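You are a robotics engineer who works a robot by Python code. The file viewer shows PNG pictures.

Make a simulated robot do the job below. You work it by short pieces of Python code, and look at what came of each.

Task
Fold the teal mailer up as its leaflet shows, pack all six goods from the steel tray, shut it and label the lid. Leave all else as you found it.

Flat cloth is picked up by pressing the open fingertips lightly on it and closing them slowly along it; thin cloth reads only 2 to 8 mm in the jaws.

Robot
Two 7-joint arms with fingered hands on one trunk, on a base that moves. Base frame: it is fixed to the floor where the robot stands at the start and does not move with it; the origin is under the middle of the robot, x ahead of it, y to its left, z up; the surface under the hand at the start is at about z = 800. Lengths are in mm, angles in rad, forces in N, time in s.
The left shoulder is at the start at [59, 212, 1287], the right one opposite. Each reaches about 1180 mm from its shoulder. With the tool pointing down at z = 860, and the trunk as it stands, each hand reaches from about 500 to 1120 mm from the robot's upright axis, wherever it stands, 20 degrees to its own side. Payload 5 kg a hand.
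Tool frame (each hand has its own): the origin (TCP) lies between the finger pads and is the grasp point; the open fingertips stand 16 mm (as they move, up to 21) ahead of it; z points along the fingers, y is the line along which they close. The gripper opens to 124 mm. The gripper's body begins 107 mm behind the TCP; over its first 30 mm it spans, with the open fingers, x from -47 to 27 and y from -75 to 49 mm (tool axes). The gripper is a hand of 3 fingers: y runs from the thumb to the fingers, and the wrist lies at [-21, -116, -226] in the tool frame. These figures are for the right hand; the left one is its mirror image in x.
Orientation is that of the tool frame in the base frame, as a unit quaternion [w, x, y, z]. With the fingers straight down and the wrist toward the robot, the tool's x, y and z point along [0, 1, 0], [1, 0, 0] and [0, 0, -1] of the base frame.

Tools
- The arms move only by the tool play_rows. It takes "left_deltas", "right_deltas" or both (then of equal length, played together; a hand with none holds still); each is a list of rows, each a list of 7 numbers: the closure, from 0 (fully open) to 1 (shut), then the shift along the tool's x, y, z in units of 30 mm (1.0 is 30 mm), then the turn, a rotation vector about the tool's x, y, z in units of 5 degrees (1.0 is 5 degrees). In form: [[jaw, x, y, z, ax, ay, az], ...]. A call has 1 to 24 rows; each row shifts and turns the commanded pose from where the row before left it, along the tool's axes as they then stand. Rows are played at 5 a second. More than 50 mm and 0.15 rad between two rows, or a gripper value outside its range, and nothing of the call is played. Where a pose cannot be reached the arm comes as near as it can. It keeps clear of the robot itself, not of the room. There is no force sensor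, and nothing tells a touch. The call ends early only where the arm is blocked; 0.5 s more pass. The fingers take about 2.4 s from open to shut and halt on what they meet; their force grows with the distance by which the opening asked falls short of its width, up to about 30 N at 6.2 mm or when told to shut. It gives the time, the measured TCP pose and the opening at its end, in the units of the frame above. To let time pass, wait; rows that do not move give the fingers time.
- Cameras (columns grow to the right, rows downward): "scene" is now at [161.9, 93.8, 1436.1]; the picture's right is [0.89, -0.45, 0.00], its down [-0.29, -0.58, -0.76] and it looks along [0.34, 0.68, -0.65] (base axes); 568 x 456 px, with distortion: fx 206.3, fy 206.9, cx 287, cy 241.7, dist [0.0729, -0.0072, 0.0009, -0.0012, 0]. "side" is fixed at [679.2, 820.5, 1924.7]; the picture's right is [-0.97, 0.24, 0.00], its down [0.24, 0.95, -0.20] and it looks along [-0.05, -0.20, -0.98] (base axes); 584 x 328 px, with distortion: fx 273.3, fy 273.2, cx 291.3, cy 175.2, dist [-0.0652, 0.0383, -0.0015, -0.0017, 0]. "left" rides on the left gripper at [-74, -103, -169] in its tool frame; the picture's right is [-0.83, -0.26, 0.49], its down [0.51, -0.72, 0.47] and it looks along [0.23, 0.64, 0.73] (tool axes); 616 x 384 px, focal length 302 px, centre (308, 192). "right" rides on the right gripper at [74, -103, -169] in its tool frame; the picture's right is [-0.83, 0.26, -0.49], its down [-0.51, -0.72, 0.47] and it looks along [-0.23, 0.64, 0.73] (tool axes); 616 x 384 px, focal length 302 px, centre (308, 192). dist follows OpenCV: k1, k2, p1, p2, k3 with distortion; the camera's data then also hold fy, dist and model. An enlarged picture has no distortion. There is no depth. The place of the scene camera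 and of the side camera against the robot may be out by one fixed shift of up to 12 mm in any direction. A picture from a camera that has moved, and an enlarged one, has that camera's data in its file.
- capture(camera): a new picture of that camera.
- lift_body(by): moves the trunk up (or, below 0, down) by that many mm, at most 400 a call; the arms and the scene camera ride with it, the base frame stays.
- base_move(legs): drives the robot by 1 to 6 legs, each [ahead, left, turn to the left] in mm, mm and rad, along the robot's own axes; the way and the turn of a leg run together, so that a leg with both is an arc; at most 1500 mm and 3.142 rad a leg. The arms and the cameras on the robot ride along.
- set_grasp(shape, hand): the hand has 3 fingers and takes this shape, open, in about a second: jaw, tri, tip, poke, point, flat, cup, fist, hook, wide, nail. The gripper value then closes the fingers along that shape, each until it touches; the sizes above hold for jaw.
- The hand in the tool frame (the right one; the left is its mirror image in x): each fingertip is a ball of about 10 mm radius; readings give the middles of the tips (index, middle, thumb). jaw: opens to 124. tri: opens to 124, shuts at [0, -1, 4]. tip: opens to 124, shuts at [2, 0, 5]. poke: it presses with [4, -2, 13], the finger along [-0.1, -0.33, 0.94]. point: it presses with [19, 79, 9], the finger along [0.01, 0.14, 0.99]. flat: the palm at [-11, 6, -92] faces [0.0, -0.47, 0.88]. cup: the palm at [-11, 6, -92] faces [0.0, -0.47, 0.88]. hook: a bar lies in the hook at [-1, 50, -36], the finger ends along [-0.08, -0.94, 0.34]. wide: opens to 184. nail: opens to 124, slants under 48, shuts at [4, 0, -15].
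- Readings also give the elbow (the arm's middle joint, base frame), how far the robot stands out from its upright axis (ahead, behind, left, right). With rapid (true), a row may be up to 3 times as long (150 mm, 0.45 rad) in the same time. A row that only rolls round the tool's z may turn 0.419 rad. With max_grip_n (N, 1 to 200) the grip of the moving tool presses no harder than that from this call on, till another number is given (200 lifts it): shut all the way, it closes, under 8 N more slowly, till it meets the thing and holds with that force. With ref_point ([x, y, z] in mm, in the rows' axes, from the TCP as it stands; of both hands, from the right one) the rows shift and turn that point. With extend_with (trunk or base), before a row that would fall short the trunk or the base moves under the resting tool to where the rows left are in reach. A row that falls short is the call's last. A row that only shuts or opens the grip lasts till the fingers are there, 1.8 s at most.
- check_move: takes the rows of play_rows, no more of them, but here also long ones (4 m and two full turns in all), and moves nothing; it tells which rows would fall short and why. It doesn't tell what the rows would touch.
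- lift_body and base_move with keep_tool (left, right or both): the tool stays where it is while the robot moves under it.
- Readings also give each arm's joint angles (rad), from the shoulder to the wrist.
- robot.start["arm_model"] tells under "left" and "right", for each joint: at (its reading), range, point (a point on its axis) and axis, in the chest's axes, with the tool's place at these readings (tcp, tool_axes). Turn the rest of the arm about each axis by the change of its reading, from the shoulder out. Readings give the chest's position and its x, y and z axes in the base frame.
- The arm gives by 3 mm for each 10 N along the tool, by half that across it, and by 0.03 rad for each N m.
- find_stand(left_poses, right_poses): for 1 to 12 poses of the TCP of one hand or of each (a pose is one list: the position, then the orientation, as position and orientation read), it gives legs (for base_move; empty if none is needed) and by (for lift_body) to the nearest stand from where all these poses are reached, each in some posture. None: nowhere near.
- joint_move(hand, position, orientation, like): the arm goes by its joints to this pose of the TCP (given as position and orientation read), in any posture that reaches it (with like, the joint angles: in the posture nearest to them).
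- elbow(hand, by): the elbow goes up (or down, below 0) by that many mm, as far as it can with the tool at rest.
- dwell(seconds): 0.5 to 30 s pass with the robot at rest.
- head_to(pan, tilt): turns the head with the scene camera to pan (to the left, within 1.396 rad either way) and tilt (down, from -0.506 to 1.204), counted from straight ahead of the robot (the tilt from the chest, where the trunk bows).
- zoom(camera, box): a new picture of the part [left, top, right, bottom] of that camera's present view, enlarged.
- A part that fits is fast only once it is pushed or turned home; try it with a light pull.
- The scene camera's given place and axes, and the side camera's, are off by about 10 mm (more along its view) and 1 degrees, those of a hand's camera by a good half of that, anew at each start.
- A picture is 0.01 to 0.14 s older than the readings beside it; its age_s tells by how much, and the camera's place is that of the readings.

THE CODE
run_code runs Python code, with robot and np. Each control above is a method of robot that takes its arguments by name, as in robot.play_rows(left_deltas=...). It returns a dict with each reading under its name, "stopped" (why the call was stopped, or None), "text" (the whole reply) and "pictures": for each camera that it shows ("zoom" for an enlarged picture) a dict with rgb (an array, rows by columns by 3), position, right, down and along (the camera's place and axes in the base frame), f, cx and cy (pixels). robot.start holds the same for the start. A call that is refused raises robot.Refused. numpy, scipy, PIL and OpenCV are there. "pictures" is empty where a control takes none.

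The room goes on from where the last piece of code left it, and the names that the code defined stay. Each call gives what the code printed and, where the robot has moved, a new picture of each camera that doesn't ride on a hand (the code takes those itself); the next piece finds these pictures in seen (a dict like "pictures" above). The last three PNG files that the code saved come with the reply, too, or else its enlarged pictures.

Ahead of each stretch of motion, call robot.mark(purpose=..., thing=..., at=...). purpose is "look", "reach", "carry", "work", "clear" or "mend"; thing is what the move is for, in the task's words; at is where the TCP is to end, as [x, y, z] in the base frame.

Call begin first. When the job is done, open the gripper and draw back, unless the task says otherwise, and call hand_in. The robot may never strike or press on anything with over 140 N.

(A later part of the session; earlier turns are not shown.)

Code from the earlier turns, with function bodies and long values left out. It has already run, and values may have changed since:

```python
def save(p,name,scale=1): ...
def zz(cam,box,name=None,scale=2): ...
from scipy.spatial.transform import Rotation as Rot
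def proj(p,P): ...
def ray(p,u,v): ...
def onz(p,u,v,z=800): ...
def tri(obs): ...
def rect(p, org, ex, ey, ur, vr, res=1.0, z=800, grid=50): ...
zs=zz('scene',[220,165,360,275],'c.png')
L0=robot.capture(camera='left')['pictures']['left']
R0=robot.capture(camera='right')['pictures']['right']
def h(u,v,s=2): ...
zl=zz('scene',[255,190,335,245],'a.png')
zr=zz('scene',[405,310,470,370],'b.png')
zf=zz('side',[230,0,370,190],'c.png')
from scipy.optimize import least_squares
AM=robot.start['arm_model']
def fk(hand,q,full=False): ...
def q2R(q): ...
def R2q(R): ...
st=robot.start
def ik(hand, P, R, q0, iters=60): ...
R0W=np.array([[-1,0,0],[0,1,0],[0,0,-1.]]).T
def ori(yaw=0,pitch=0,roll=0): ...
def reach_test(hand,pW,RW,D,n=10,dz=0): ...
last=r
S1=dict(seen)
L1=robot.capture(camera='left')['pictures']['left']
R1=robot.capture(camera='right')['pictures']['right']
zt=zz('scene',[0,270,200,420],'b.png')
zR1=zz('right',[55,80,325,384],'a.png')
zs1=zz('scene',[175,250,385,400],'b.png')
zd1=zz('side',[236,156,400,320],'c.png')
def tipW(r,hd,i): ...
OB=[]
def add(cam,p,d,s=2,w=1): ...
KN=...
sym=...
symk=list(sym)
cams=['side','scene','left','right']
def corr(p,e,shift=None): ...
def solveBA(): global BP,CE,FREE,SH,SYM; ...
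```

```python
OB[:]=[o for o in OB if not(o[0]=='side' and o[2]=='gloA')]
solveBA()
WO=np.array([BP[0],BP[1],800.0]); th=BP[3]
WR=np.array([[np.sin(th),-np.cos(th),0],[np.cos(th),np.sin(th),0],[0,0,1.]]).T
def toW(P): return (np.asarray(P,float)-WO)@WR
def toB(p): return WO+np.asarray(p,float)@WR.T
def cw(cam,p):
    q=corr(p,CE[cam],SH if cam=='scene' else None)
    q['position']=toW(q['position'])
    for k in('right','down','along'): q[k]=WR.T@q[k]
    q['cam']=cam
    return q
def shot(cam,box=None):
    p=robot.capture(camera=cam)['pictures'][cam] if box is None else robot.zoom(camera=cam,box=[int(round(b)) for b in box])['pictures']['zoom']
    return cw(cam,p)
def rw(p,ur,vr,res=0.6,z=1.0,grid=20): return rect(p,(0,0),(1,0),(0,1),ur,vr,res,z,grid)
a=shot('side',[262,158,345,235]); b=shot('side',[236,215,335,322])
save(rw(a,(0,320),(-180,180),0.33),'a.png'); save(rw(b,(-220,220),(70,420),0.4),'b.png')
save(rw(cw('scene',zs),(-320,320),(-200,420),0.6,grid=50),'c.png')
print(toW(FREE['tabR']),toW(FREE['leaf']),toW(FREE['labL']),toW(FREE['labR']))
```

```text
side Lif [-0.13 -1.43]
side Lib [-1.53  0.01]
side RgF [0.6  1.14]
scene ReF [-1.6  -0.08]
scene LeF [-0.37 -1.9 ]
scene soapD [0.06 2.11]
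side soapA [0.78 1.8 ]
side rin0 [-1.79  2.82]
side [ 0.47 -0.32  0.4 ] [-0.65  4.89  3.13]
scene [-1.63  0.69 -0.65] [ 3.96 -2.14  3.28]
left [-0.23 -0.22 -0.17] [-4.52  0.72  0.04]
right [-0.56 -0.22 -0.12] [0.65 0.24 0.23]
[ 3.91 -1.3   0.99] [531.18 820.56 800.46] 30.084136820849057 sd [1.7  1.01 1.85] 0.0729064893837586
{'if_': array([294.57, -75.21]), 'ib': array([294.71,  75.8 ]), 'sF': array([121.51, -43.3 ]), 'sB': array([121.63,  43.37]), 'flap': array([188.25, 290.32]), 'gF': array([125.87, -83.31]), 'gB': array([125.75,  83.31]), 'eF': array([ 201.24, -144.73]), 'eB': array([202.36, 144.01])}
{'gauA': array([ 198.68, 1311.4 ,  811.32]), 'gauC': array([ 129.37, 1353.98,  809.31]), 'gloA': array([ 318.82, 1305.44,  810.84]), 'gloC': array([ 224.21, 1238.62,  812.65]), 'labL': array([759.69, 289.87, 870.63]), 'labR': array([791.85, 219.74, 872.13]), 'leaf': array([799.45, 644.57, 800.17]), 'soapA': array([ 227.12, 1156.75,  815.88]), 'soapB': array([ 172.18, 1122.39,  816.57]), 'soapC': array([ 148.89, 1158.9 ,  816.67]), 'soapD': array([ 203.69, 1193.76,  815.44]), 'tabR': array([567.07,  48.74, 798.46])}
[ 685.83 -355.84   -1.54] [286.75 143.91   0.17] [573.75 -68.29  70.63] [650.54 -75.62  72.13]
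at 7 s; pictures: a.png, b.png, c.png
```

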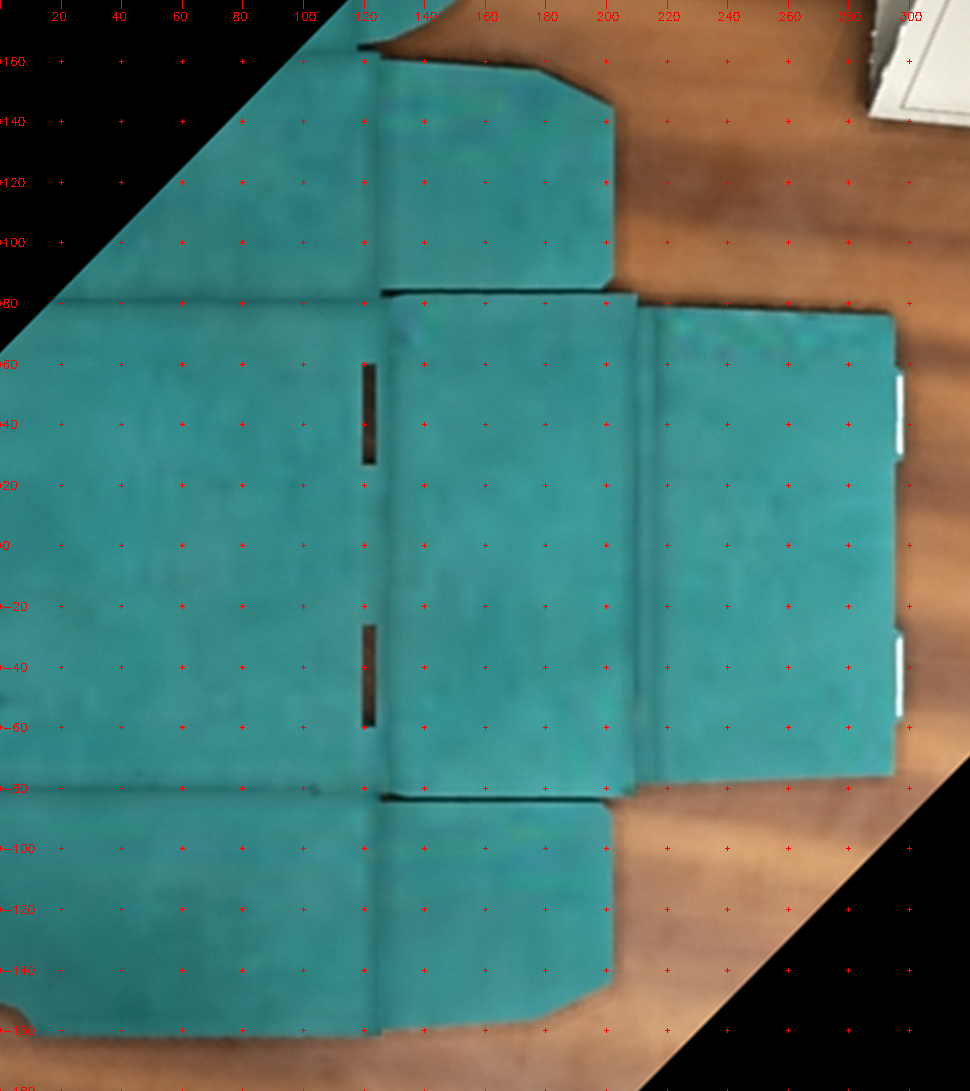

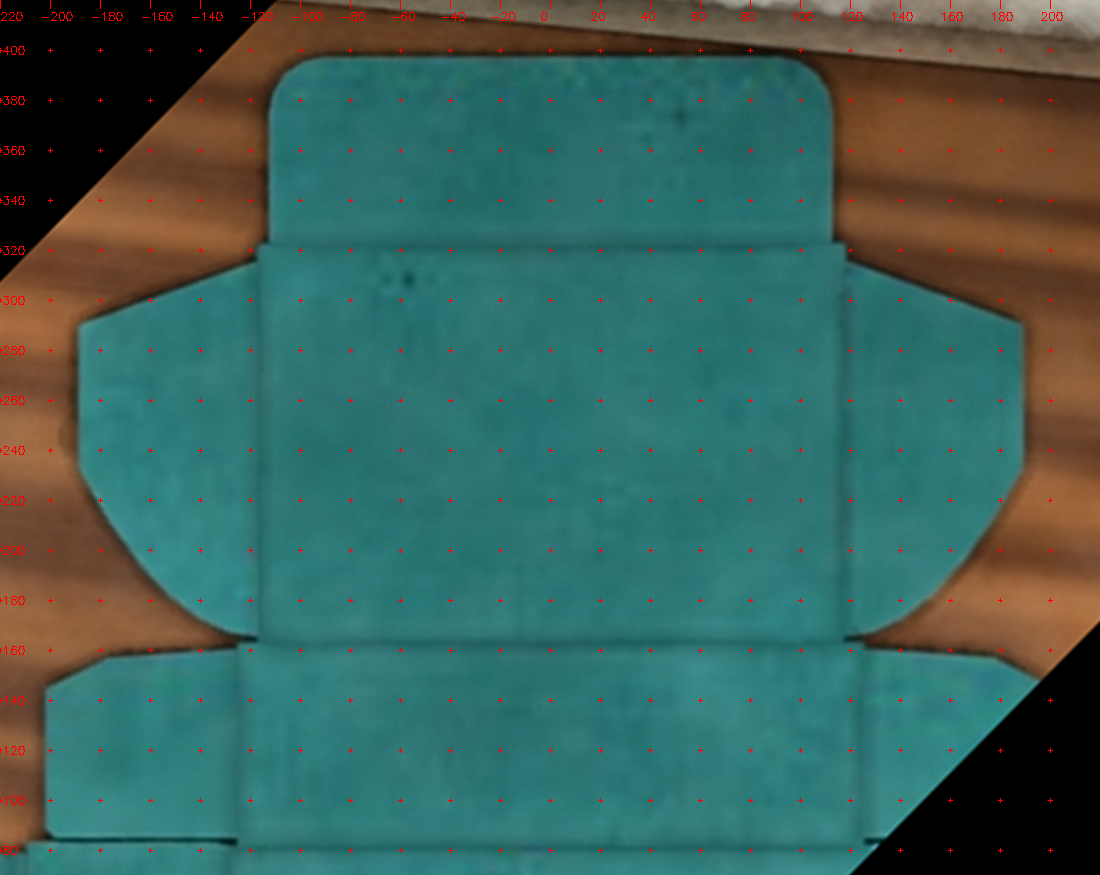

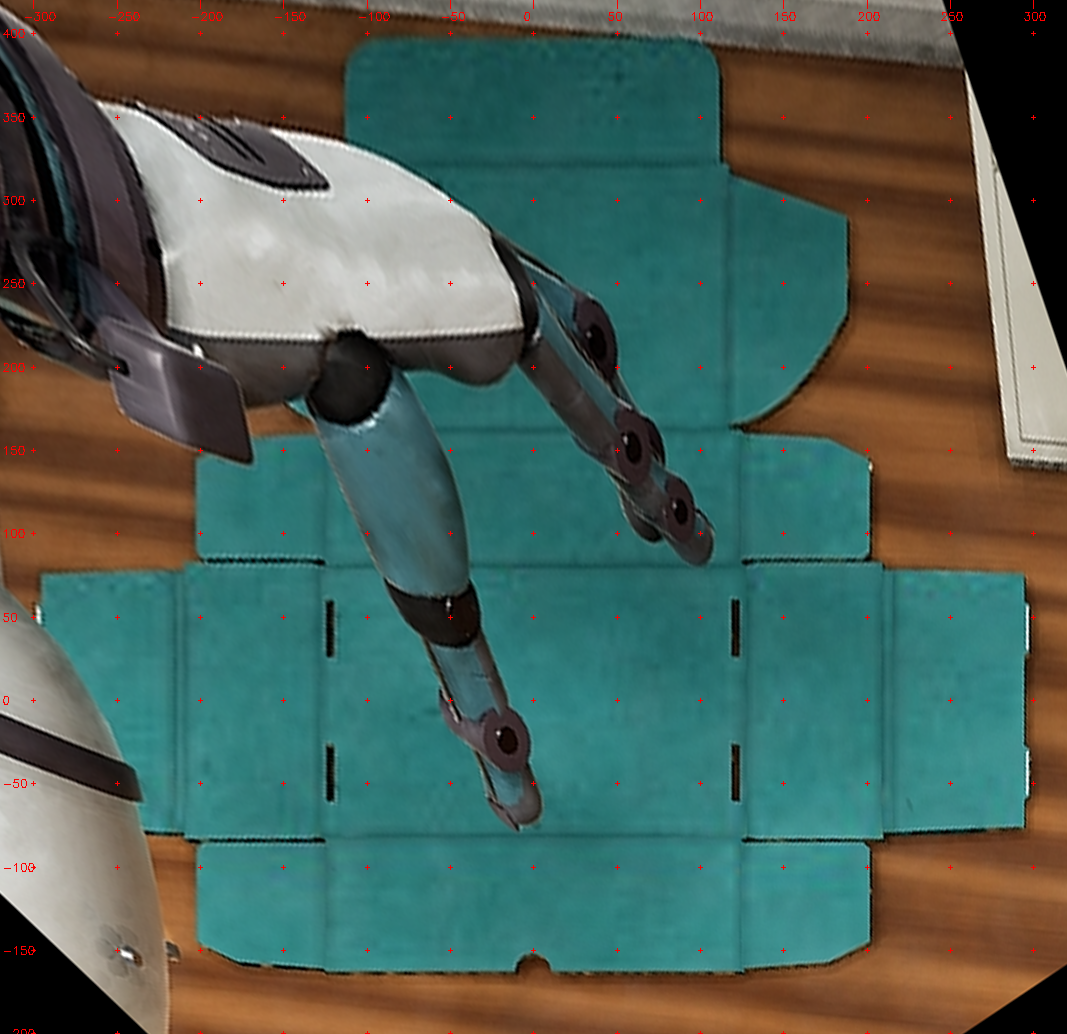

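```python
from scipy.spatial.transform import Slerp
last=dict(last)
def upd(r):
    global last
    last={**last,**r}
    return r
def meas(hd): return toW(last[hd+'_position']), WR.T@q2R(last[hd+'_orientation'])
def tips(hd):
    p,R=meas(hd); return p+np.array(last[hd+'_fingertips'])@R.T
def ypr(R): return Rot.from_matrix(R@R0W.T).as_euler('ZXY',degrees=True)
CMD={}; JAW={'left':0.,'right':0.}
def sync(hd): CMD[hd]=meas(hd)
for hd in('left','right'): sync(hd)
def status(hs=('left','right')):
    for hd in hs:
        p,R=meas(hd); cp,cR=CMD[hd]
        print(hd,'p',p.round(1),'ypr',ypr(R).round(1),'err',(p-cp).round(1),np.degrees(Rot.from_matrix(R@cR.T).as_rotvec()).round(1),'w',last[hd+'_width'],last[hd+'_shape'],'elb',toW(last[hd+'_elbow']).round(0),'q',np.round(last[hd+'_joint angles'],2))
        print('   tips',tips(hd).round(1).tolist(),'tool',last[hd+'_fingertips'])
def seg(a,b,n):
    sl=Slerp([0,1],Rot.from_matrix([a[1],b[1]]))
    return [(a[0]+(b[0]-a[0])*t,sl(t).as_matrix(),a[2]+(b[2]-a[2])*t) for t in np.arange(1,n+1)/n]
def nsteps(a,b,v,w):
    return max(1,int(np.ceil(max(np.linalg.norm(b[0]-a[0])/v,np.degrees(Rot.from_matrix(b[1]@a[1].T).magnitude())/w)-1e-6)))
def path(hd,wps,v=40,w=7.5,start=None):
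    # wps: (p,R,jaw[,v]) in W ; None keeps
    cur=start or (CMD[hd][0],CMD[hd][1],JAW[hd]); out=[]
    for wp in wps:
        wp=list(wp)+[None]*(4-len(wp))
        b=(cur[0] if wp[0] is None else np.array(wp[0],float),cur[1] if wp[1] is None else wp[1],cur[2] if wp[2] is None else wp[2])
        n=max(nsteps(cur,b,wp[3] or v,w),int(np.ceil(abs(b[2]-cur[2])/0.085)))
        out+=seg(cur,b,n); cur=b
    return out
def torows(hd,poses):
    p,R=CMD[hd]; rows=[]
    for P,Q,j in poses:
        rows.append([float(np.clip(j,0,1))]+list(map(float,R.T@(P-p)/30))+list(map(float,np.degrees(Rot.from_matrix(R.T@Q).as_rotvec())/5))); p,R=P,Q
    return rows
def play(left=None,right=None,quiet=False,**kw):
    P={k:list(v) for k,v in(('left',left),('right',right)) if v}
    n=max(len(v) for v in P.values())
    for k in P: P[k]+=[P[k][-1]]*(n-len(P[k]))
    nch=int(np.ceil(n/24)); cuts=np.round(np.linspace(0,n,nch+1)).astype(int)
    for i0,i1 in zip(cuts[:-1],cuts[1:]):
        r=upd(robot.play_rows(**{k+'_deltas':torows(k,v[i0:i1]) for k,v in P.items()},**kw))
        for k,v in P.items(): CMD[k]=v[i1-1][:2]; JAW[k]=v[i1-1][2]
        extra=[l for l in r['text'].split('\n') if l.split(':')[0] not in r]
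        if extra: print(extra)
        if r['stopped']:
            print('STOPPED',r['stopped']); status(); return False
    if not quiet: status(tuple(P))
    return True
def check(left=None,right=None):
    P={k:list(v) for k,v in(('left',left),('right',right)) if v}
    n=max(len(v) for v in P.values())
    for k in P: P[k]+=[P[k][-1]]*(n-len(P[k]))
    idx=sorted(set(np.round(np.linspace(0,n-1,min(n,24))).astype(int)))
    r=robot.check_move(**{k+'_deltas':torows(k,[v[i] for i in idx]) for k,v in P.items()})
    print(r['text'][:700])
def mark(purpose,thing,p): robot.mark(purpose=purpose,thing=thing,at=[float(x) for x in toB(p)])
def chest(): return np.array(last['chest position']),np.array(last['chest axes']).T
def ikW(hd,p,R,q0):
    cp,cR=chest(); return ik(hd,cR.T@(toB(p)-cp),cR.T@WR@R,q0)
def armW(hd,q):
    cp,cR=chest(); P,R,pts,axs=fk(hd,q,True); return toW(cp+pts@cR.T)
def postures(hd,p,R,n=30,show=True):
    rg=np.array(AM[hd]['range']); rng=np.random.default_rng(1); out=[]
    for k in range(n):
        q0=np.array([0.7,0.7,-.6,1.7,0,-1.0,0])+rng.normal(size=7)*[.5,.5,.7,.3,1.0,.5,.9]
        q,e=ikW(hd,p,R,np.clip(q0,rg[:,0],rg[:,1]))
        if e<2e-3: out.append((armW(hd,q)[3],np.minimum(q-rg[:,0],rg[:,1]-q).min(),q))
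    out.sort(key=lambda o:o[0][2])
    if show:
        lz=-1e9
        for e,m,q in out:
            if e[2]>lz+25: print(e.round(0),round(m,2),q.round(2)); lz=e[2]
    return out
status()
o=postures('right',[50,-160,20],ori(0,10))
print(); o=postures('right',[50,-160,20],ori(20,10))
print(); o=postures('left',[-60,-10,20],ori(-70,0))
check(right=path('right',[([50,-160,20],ori(0,10))]),left=path('left',[([-60,-10,60],ori(-70,0))]))
```

```text
left p [-632.1 -183.1  157.8] ypr [-0.2  0.   0. ] err [0. 0. 0.] [0. 0. 0.] w 123.7 jaw elb [-587. -697.  200.] q [-0.02  0.84  0.78  2.04  1.09 -1.4  -0.09]
   tips [[-622.6, -112.3, 153.5], [-648.0, -112.6, 153.0], [-632.8, -255.4, 155.4]] tool [[-9.2, 70.8, 4.3], [16.2, 70.4, 4.8], [0.4, -72.3, 2.4]]
right p [-111.5  -72.3  168.9] ypr [-0.3 -0.1  0.1] err [0. 0. 0.] [0. 0. 0.] w 124.0 jaw elb [ 185. -343.   83.] q [ 0.92 -0.   -0.77  2.09 -0.1  -2.    0.72]
   tips [[-120.2, -1.1, 164.5], [-94.5, -0.8, 163.8], [-112.6, -144.0, 166.7]] tool [[9.1, 71.2, 4.3], [-16.6, 71.6, 5.0], [0.6, -71.7, 2.3]]
[ 220. -674.   13.] 0.15 [ 0.18  0.05 -0.42  2.36 -0.33 -1.37  0.33]
[ 382. -572.   40.] 0.15 [ 0.41  0.41 -0.69  2.36 -0.24 -1.5   0.77]
[ 426. -528.   66.] 0.15 [ 0.52  0.52 -0.81  2.36 -0.2  -1.54  0.92]
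[ 459. -486.   94.] 0.15 [ 0.64  0.6  -0.95  2.36 -0.16 -1.56  1.06]
[ 492. -428.  142.] 0.15 [ 0.84  0.69 -1.16  2.36 -0.1  -1.59  1.25]
[ 475. -220.  378.] 0.15 [ 1.74  0.65 -2.11  2.36  0.16 -1.56  2.  ]
[ 339. -145.  532.] 0.01 [ 2.13  0.31 -2.55  2.36 -2.85  1.45 -0.64]

[ 218. -675.   13.] 0.15 [ 0.18  0.04 -0.26  2.37  0.05 -1.33 -0.09]
[ 385. -604.   40.] 0.15 [ 0.33  0.41 -0.5   2.37  0.08 -1.3   0.35]
[ 446. -560.   72.] 0.15 [ 0.44  0.56 -0.65  2.37  0.08 -1.28  0.55]
[ 487. -520.  104.] 0.15 [ 0.55  0.67 -0.78  2.37  0.08 -1.27  0.71]
[ 529. -461.  159.] 0.15 [ 0.76  0.79 -1.02  2.37  0.08 -1.25  0.93]
[ 544. -428.  192.] 0.15 [ 0.9   0.84 -1.18  2.37  0.08 -1.24  1.05]
[ 551. -305.  332.] 0.15 [ 1.52  0.86 -1.86  2.37  0.06 -1.21  1.51]

[-269. -416.   49.] 0.32 [ 0.72  0.13 -0.19  1.82  0.74 -1.69 -0.79]
[-411. -380.  111.] 0.61 [ 0.86  0.47 -0.54  1.82  1.01 -1.39 -0.54]
[-459. -358.  156.] 0.7 [ 0.96  0.59 -0.73  1.82  1.1  -1.25 -0.46]
[-482. -344.  186.] 0.7 [ 1.04  0.66 -0.85  1.82  1.16 -1.16 -0.41]
[-508. -322.  233.] 0.7 [ 1.18  0.73 -1.05  1.82  1.23 -1.03 -0.36]
[-519. -310.  261.] 0.7 [ 1.27  0.76 -1.17  1.82  1.27 -0.96 -0.33]
[-526. -297.  290.] 0.7 [ 1.36  0.79 -1.3   1.82  1.31 -0.88 -0.3 ]
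[-531. -284.  321.] 0.7 [ 1.47  0.8  -1.44  1.82  1.35 -0.8  -0.27]
[-532. -271.  350.] 0.7 [ 1.57  0.81 -1.58  1.82  1.38 -0.73 -0.25]
[-477. -203.  521.] 0.25 [ 2.11  0.64 -2.32  1.82  1.69 -0.26 -0.22]
every row is in reach
left fingertips at the last pose, as now bent (base frame): [[540.0, 814.0, 857.0], [556.0, 833.0, 856.0], [437.0, 913.0, 859.0]]
right fingertips at the last pose, as now bent (base frame): [[475.0, 741.0, 828.0], [488.0, 720.0, 827.0], [357.0, 662.0, 805.0]]
at 7 s; pictures: scene, side
```

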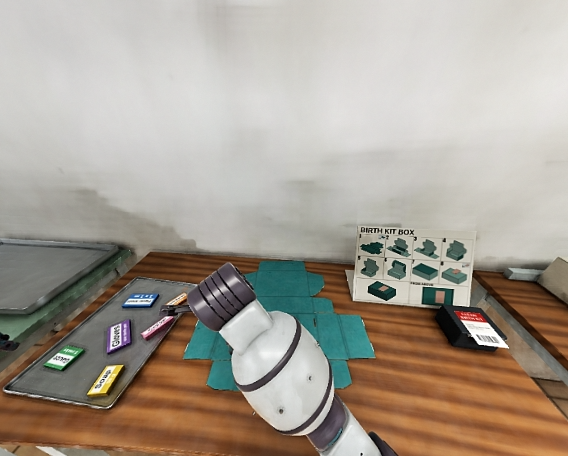

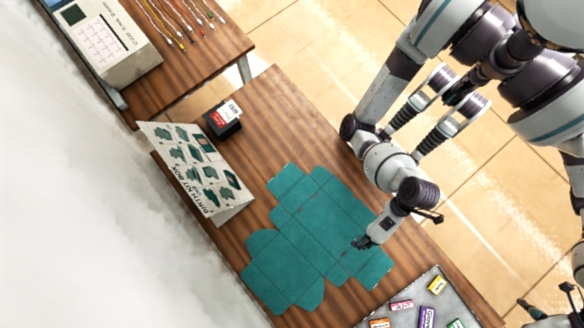

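```python
def jmove(hd,p,R,like=None):
    kw={} if like is None else dict(like=[float(x) for x in like])
    r=upd(robot.joint_move(hand=hd,position=[float(x) for x in toB(p)],orientation=R2q(WR@R),**kw))
    CMD[hd]=(np.array(p,float),R)
    if r['stopped']: print('STOPPED',r['stopped'])
    return r
def grasp(hd,shape):
    upd(robot.set_grasp(shape=shape,hand=hd)); JAW[hd]=0.
mark('reach','front wall of the mailer',[50,-160,30])
grasp('right','nail'); grasp('left','nail')
jmove('right',[40,-160,110],ori(0,5),like=[0.75,0.62,-1.05,2.36,-0.13,-1.58,1.15])
status()
play(left=path('left',[([-250,-50,130],ori(-55,0),0.8),([-70,-10,40],ori(-75,0),1.0)]),right=path('right',[([50,-160,35],ori(0,10),0.72)]))
```

```text
left p [-632.1 -183.2  157.4] ypr [-0.2  0.   0. ] err [-0.1 -0.1 -0.4] [0. 0. 0.] w 116.1 nail elb [-587. -697.  200.] q [-0.02  0.84  0.78  2.04  1.09 -1.4  -0.09]
   tips [[-632.2, -112.7, 153.8], [-645.5, -187.0, 214.8], [-632.8, -255.5, 155.0]] tool [[0.4, 70.5, 3.6], [13.4, -3.9, -57.4], [0.4, -72.3, 2.4]]
right p [  39.2 -161.   109.6] ypr [-0.1  5.   0.2] err [-0.8 -1.  -0.4] [ 0.   0.2 -0. ] w 116.3 nail elb [ 496. -314.  233.] q [ 1.22  0.7  -1.31  2.45  0.26 -1.77  1.42]
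   tips [[40.2, -90.0, 113.2], [52.8, -170.6, 164.9], [38.5, -232.3, 101.0]] tool [[-0.9, 71.1, 2.6], [-13.3, -4.7, -56.0], [0.6, -71.7, 2.3]]
left p [-67.5 -12.2  39.7] ypr [-74.9   0.1   0.2] err [ 2.5 -2.2 -0.3] [ 0.2 -0.   0.1] w 0.1 nail elb [-434. -366.  135.] q [ 0.91  0.52 -0.58  1.82  1.11 -1.4  -0.59]
   tips [[-59.1, -16.7, 53.2], [-74.7, -0.5, 97.1], [-77.5, -16.9, 55.6]] tool [[-6.5, 6.9, -13.5], [13.4, -3.9, -57.4], [-1.8, -10.9, -15.9]]
right p [  49.8 -160.2   36.7] ypr [-0.1 10.  -0.1] err [-0.2 -0.2  1.7] [-0.  -0.1 -0.1] w 34.6 nail elb [ 511. -359.  209.] q [ 1.11  0.75 -1.42  2.38  0.   -1.63  1.46]
   tips [[45.5, -136.8, 55.5], [63.4, -173.8, 92.9], [46.1, -191.4, 47.7]] tool [[4.3, 26.3, -14.5], [-13.7, -3.6, -57.7], [3.6, -28.8, -16.2]]
at 17 s; pictures: scene, side
```

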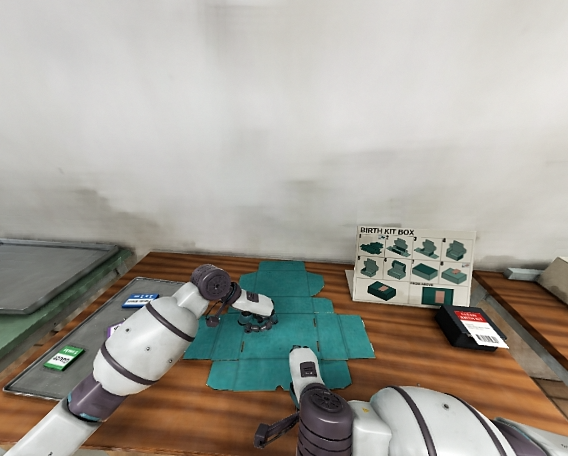

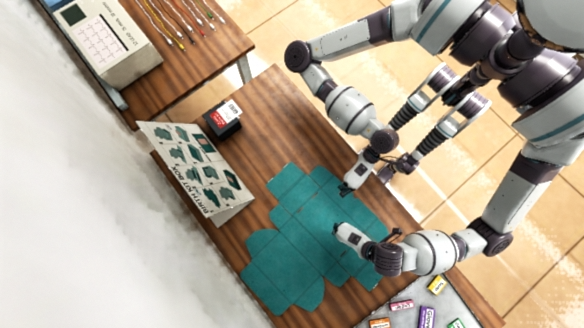

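```python
RAW={}
def look(cam,P,size,name=None,scale=2):
    # enlarged picture about the W point P, size in mm across
    p=shot(cam); c=proj(p,P)[0]; d=np.dot(np.asarray(P)-p['position'],p['along']); hw=max(p['f']*size/d/2,12)
    H,Wd=p['rgb'].shape[:2]; hh=hw*H/Wd
    box=[max(0,c[0]-hw),max(0,c[1]-hh),min(Wd,c[0]+hw),min(H,c[1]+hh)]
    z=shot(cam,box)
    if name: save(z,name,scale)
    return z
za=look('scene',[-65,-15,70],150,'a.png')
zb=look('left',[48,-165,45],230,'b.png')
zc=shot('right'); save(zc,'c.png',2)
```

```text
at 17 s; pictures: a.png, b.png, c.png
```

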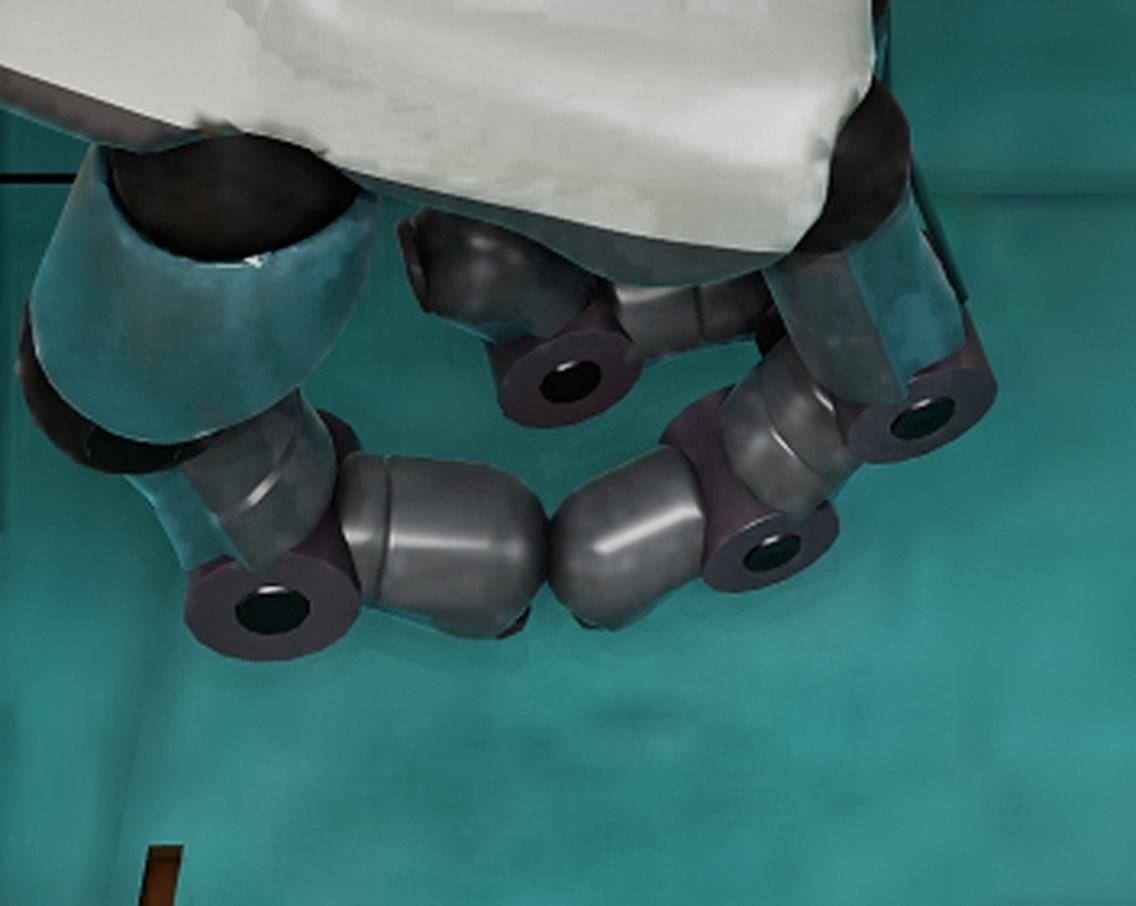

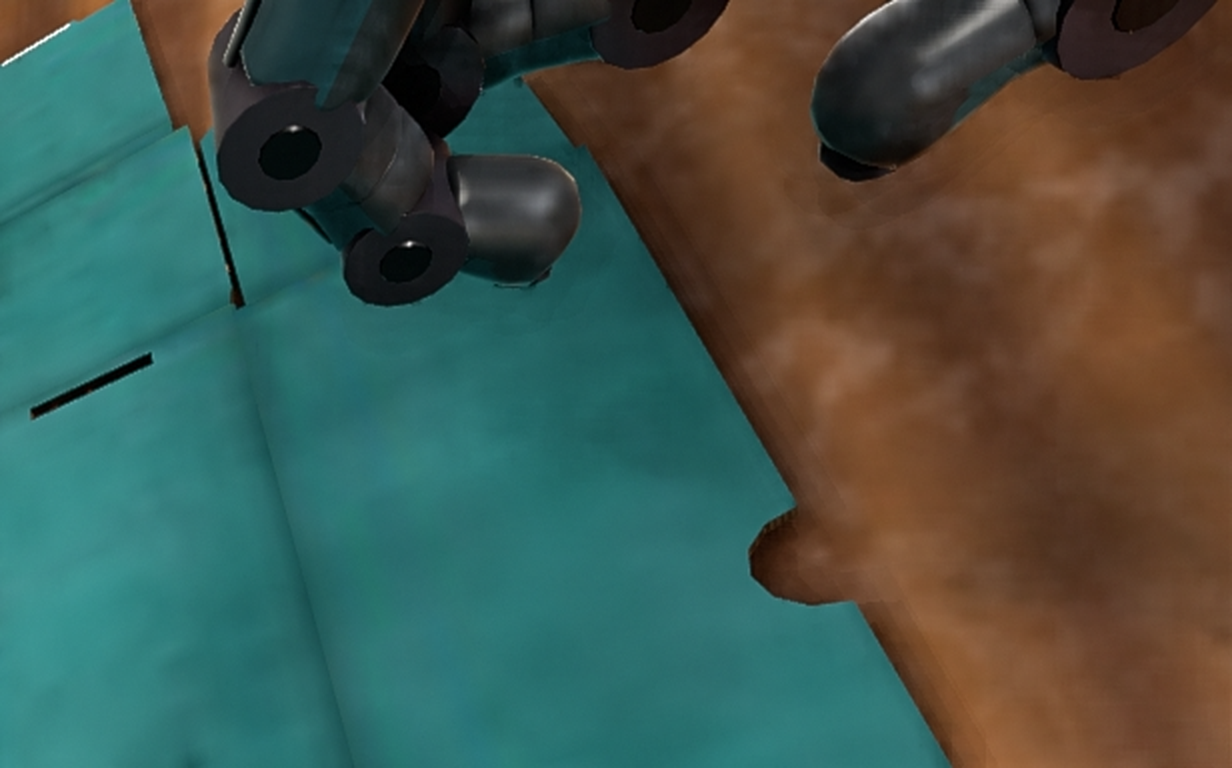

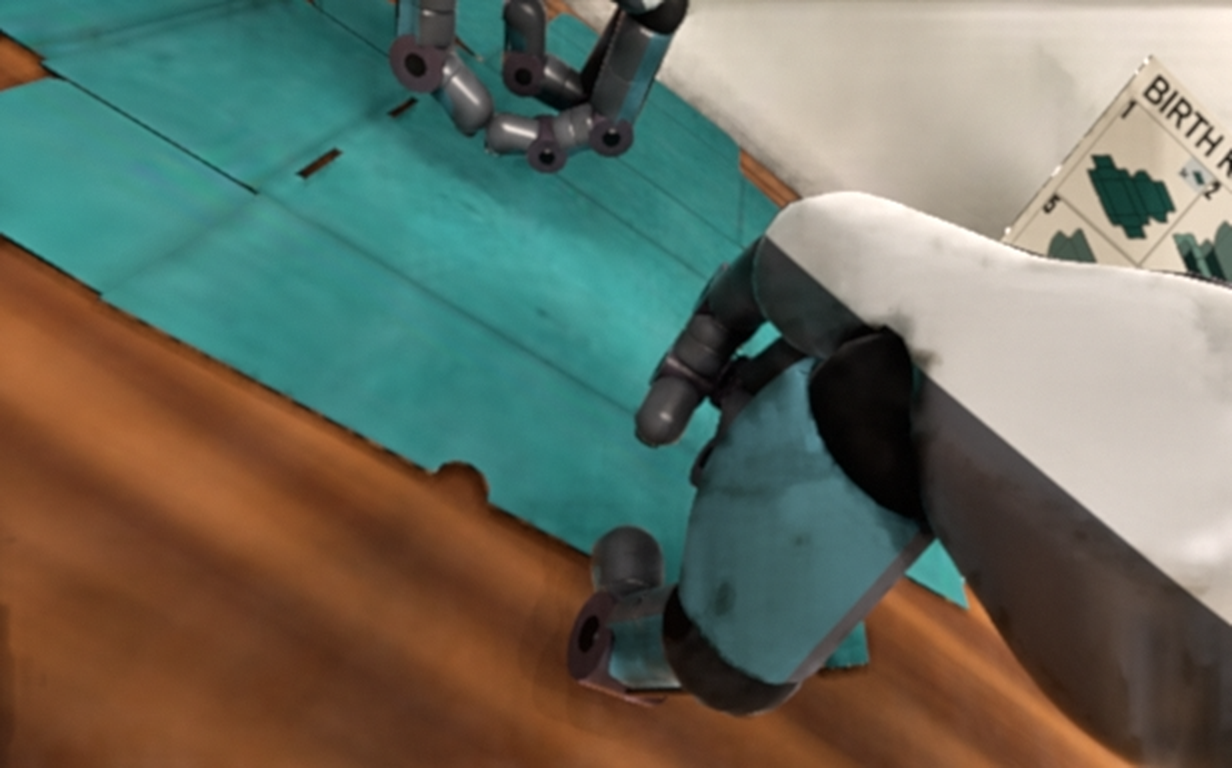

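```python
def onplane(p,u,v,axis,val,s=2):
    o,d=ray(p,*h(u,v,s)); return o+d*(val-o[axis])/d[axis]
T=tips('right'); print(proj(zb,T)*2+.5, zb['position'], zb['f']*2/np.linalg.norm(T[2]-zb['position']))
for nm,uv,uu in(('ball',(878,102),46),('nail',(822,160),46),('nail2',(855,181),40),('ipj',(1142,0),34),('iball',(515,218),45.5),('inail',(535,287),41),('dip',(405,262),34),('pip',(290,151),33)): print(nm,onplane(zb,*uv,0,uu))
TL=tips('left'); print(proj(zc,TL)*2+.5); print(proj(za,TL)*2+.5)
zb2=look('left',T[2],70,'a.png'); zc2=look('right',TL[2]+[8,0,0],110,'b.png')
print(proj(zb2,T[2])*2+.5, zb2['f']*2/np.linalg.norm(T[2]-zb2['position']),proj(zc2,TL)*2+.5,zc2['f']*2/np.linalg.norm(TL[2]-zc2['position']),zc2['position'])
```

```text
[[ 523.14  195.55]
 [ 724.08 -231.98]
 [ 910.32   57.91]] [-149.98 -105.75  208.27] 4.7604364183718015
ball [  46.   -187.36   42.5 ]
nail [  46.   -179.85   36.3 ]
nail2 [  40.   -182.23   34.83]
ipj [  34.   -213.67   50.  ]
iball [  45.5  -135.03   52.03]
inail [  41.   -135.26   40.54]
dip [  34.   -116.67   62.47]
pip [  33.   -106.     90.54]
[[508.13 131.82]
 [530.92  11.87]
 [474.7  102.8 ]]
[[614.88 549.2 ]
 [490.51 234.04]
 [475.34 538.81]]
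[[612.83 153.01]] 12.637433676597881 [[ 711.41  477.76]
 [ 827.44 -132.84]
 [ 541.22  330.01]] 9.996091835839342 [ -24.98 -291.1   184.36]
at 17 s; pictures: a.png, b.png
```

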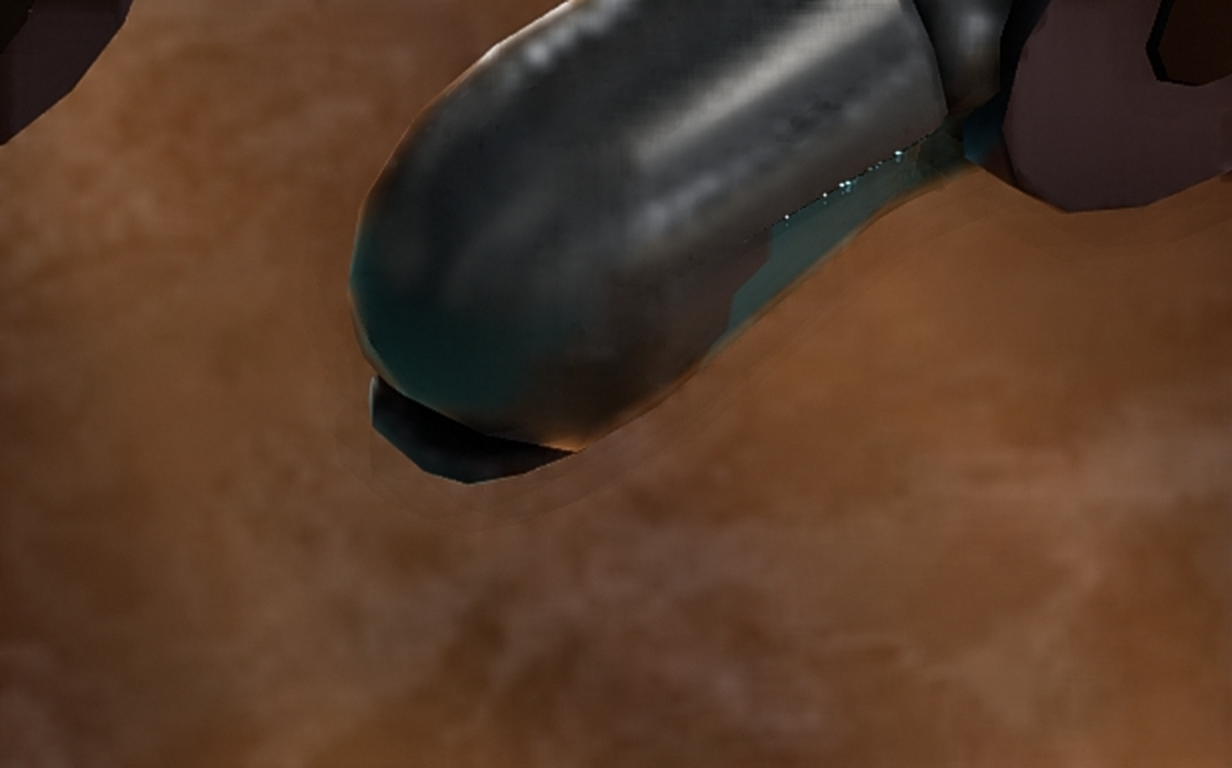

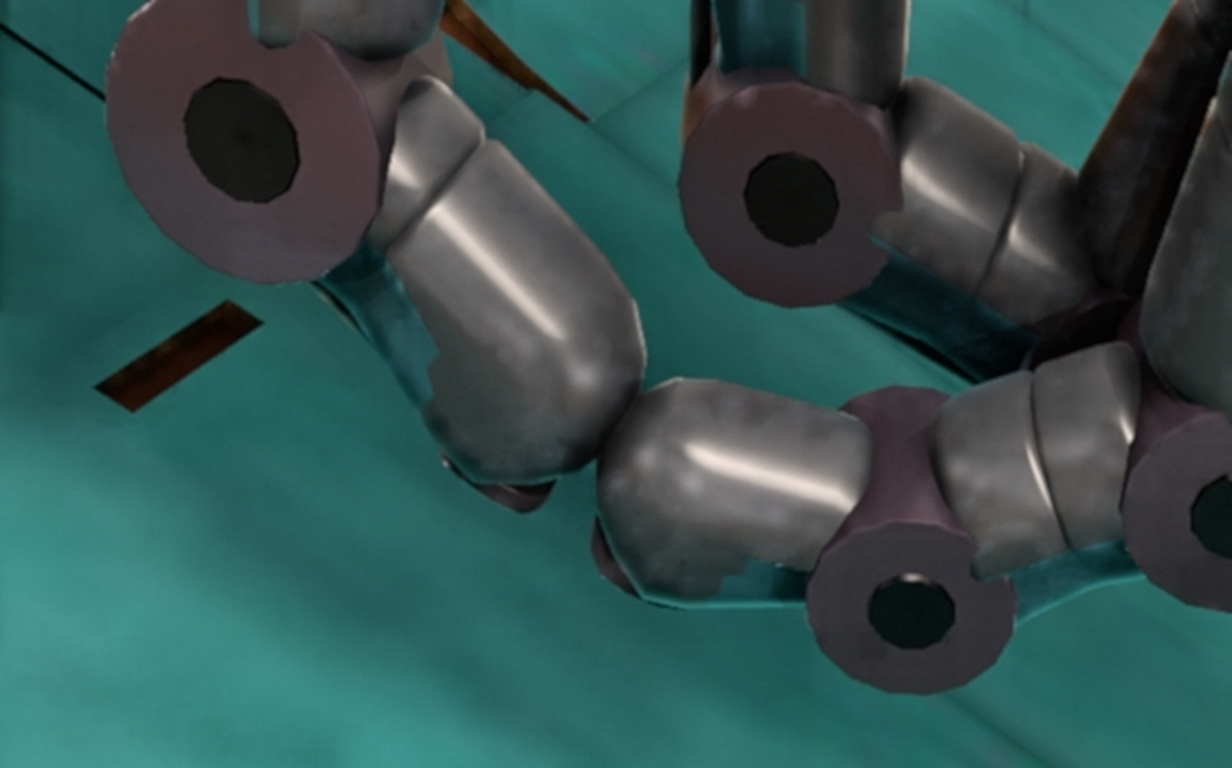

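```python
def tt(hd,i): return np.array(last[hd+'_fingertips'][i],float)
def at(P,R,t): return np.asarray(P,float)-R@np.asarray(t,float)
TH=tt('right',2); Rf=ori(0,8)
mark('reach','front wall of the mailer',at([42,-175,12],Rf,TH))
play(left=path('left',[([-52,-15,8],ori(-80,0),1.0,12),([-52,-15,-1],None,1.0,4)]),
     right=path('right',[(at([42,-177,20],Rf,TH),Rf,0.72,12),(at([42,-175,11.5],Rf,TH),Rf,0.72,4)]))
zb=look('left',tips('right')[2]+[0,8,-5],90,'a.png'); za=look('right',tips('left')[2]+[8,0,-5],130,'b.png')
```

```text
left p [-51.2 -15.9   0.7] ypr [-80.   0.   0.] err [ 0.8 -0.9  1.7] [0. 0. 0.] w 0.1 nail elb [-419. -368.  123.] q [ 0.9   0.49 -0.62  1.75  1.12 -1.37 -0.7 ]
   tips [[-45.3, -21.3, 16.2], [-57.1, -4.1, 71.2], [-58.9, -19.3, 17.5]] tool [[-6.3, 4.9, -15.5], [12.7, -3.7, -70.5], [-2.0, -8.1, -16.8]]
right p [  45.7 -143.3   -0.2] ypr [-0.1  8.1 -0.1] err [0.1 0.9 0.3] [ 0.1 -0.1 -0.1] w 34.6 nail elb [ 500. -357.  199.] q [ 1.1   0.73 -1.42  2.29  0.02 -1.56  1.46]
   tips [[41.4, -119.3, 17.9], [59.3, -155.0, 56.4], [42.0, -174.1, 11.8]] tool [[4.3, 26.3, -14.5], [-13.7, -3.6, -57.7], [3.6, -28.8, -16.2]]
at 22 s; pictures: scene, side, a.png, b.png
```

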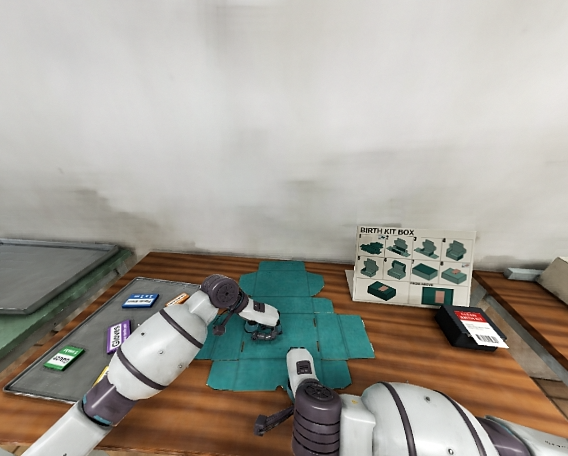

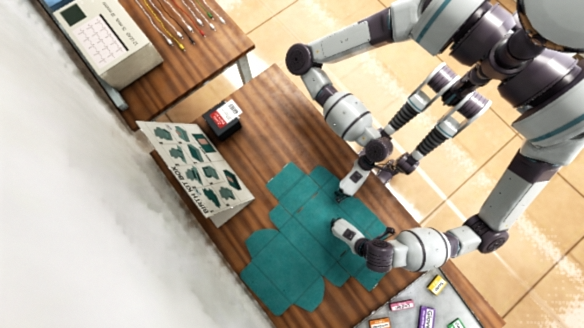

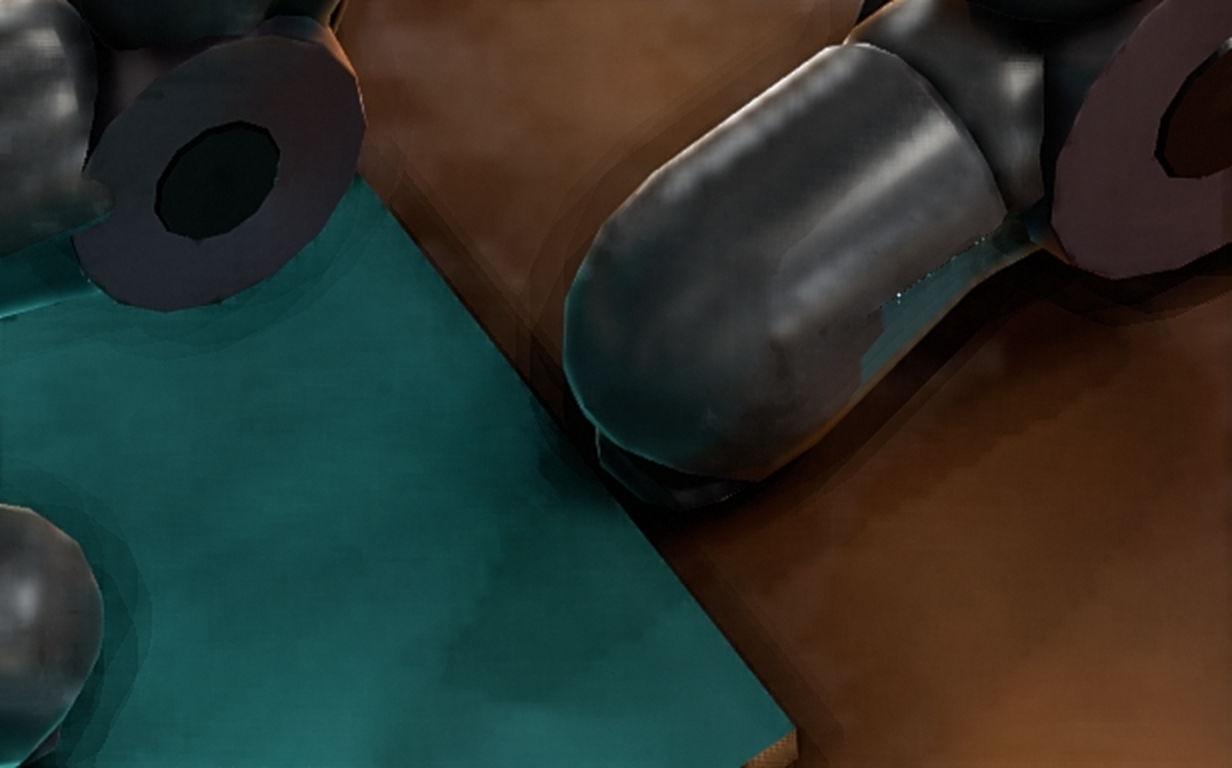

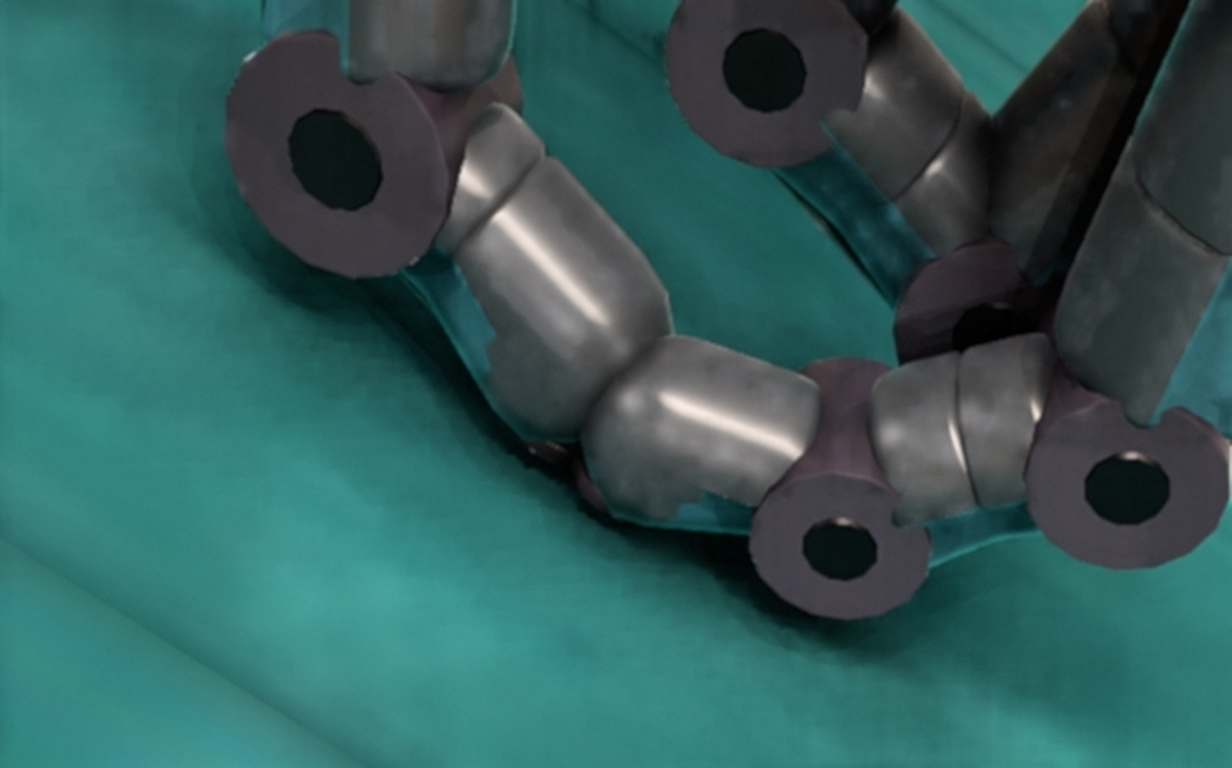

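```python
def nudge(hd,d,n=2,jaw=None):
    p,R=CMD[hd]; return seg((p,R,JAW[hd]),(p+np.array(d,float),R,JAW[hd] if jaw is None else jaw),n)
play(left=nudge('left',[0,0,-4]),right=nudge('right',[0,0,-2.5]))
zb=look('left',tips('right')[2]+[0,8,-5],90,'a.png'); za=look('right',tips('left')[2]+[8,0,-5],130,'b.png')
```

```text
left p [-52.2 -16.9  -3.1] ypr [-80.   0.   0.] err [-0.2 -1.9  1.9] [0. 0. 0.] w 0.1 nail elb [-423. -365.  123.] q [ 0.9   0.49 -0.63  1.75  1.12 -1.36 -0.71]
   tips [[-46.3, -22.2, 12.4], [-58.1, -5.0, 67.4], [-60.5, -20.0, 14.1]] tool [[-6.3, 4.9, -15.5], [12.7, -3.7, -70.5], [-1.6, -8.7, -17.2]]
right p [  44.9 -144.6   -1.4] ypr [-0.1  8.  -0.1] err [-0.7 -0.4  1.6] [ 0.  -0.1 -0.1] w 34.6 nail elb [ 507. -355.  200.] q [ 1.1   0.73 -1.42  2.29  0.02 -1.56  1.46]
   tips [[40.6, -120.6, 16.6], [58.5, -156.2, 55.3], [41.6, -174.7, 11.7]] tool [[4.3, 26.3, -14.5], [-13.7, -3.6, -57.7], [3.2, -28.0, -17.2]]
at 29 s; pictures: scene, side, a.png, b.png
```

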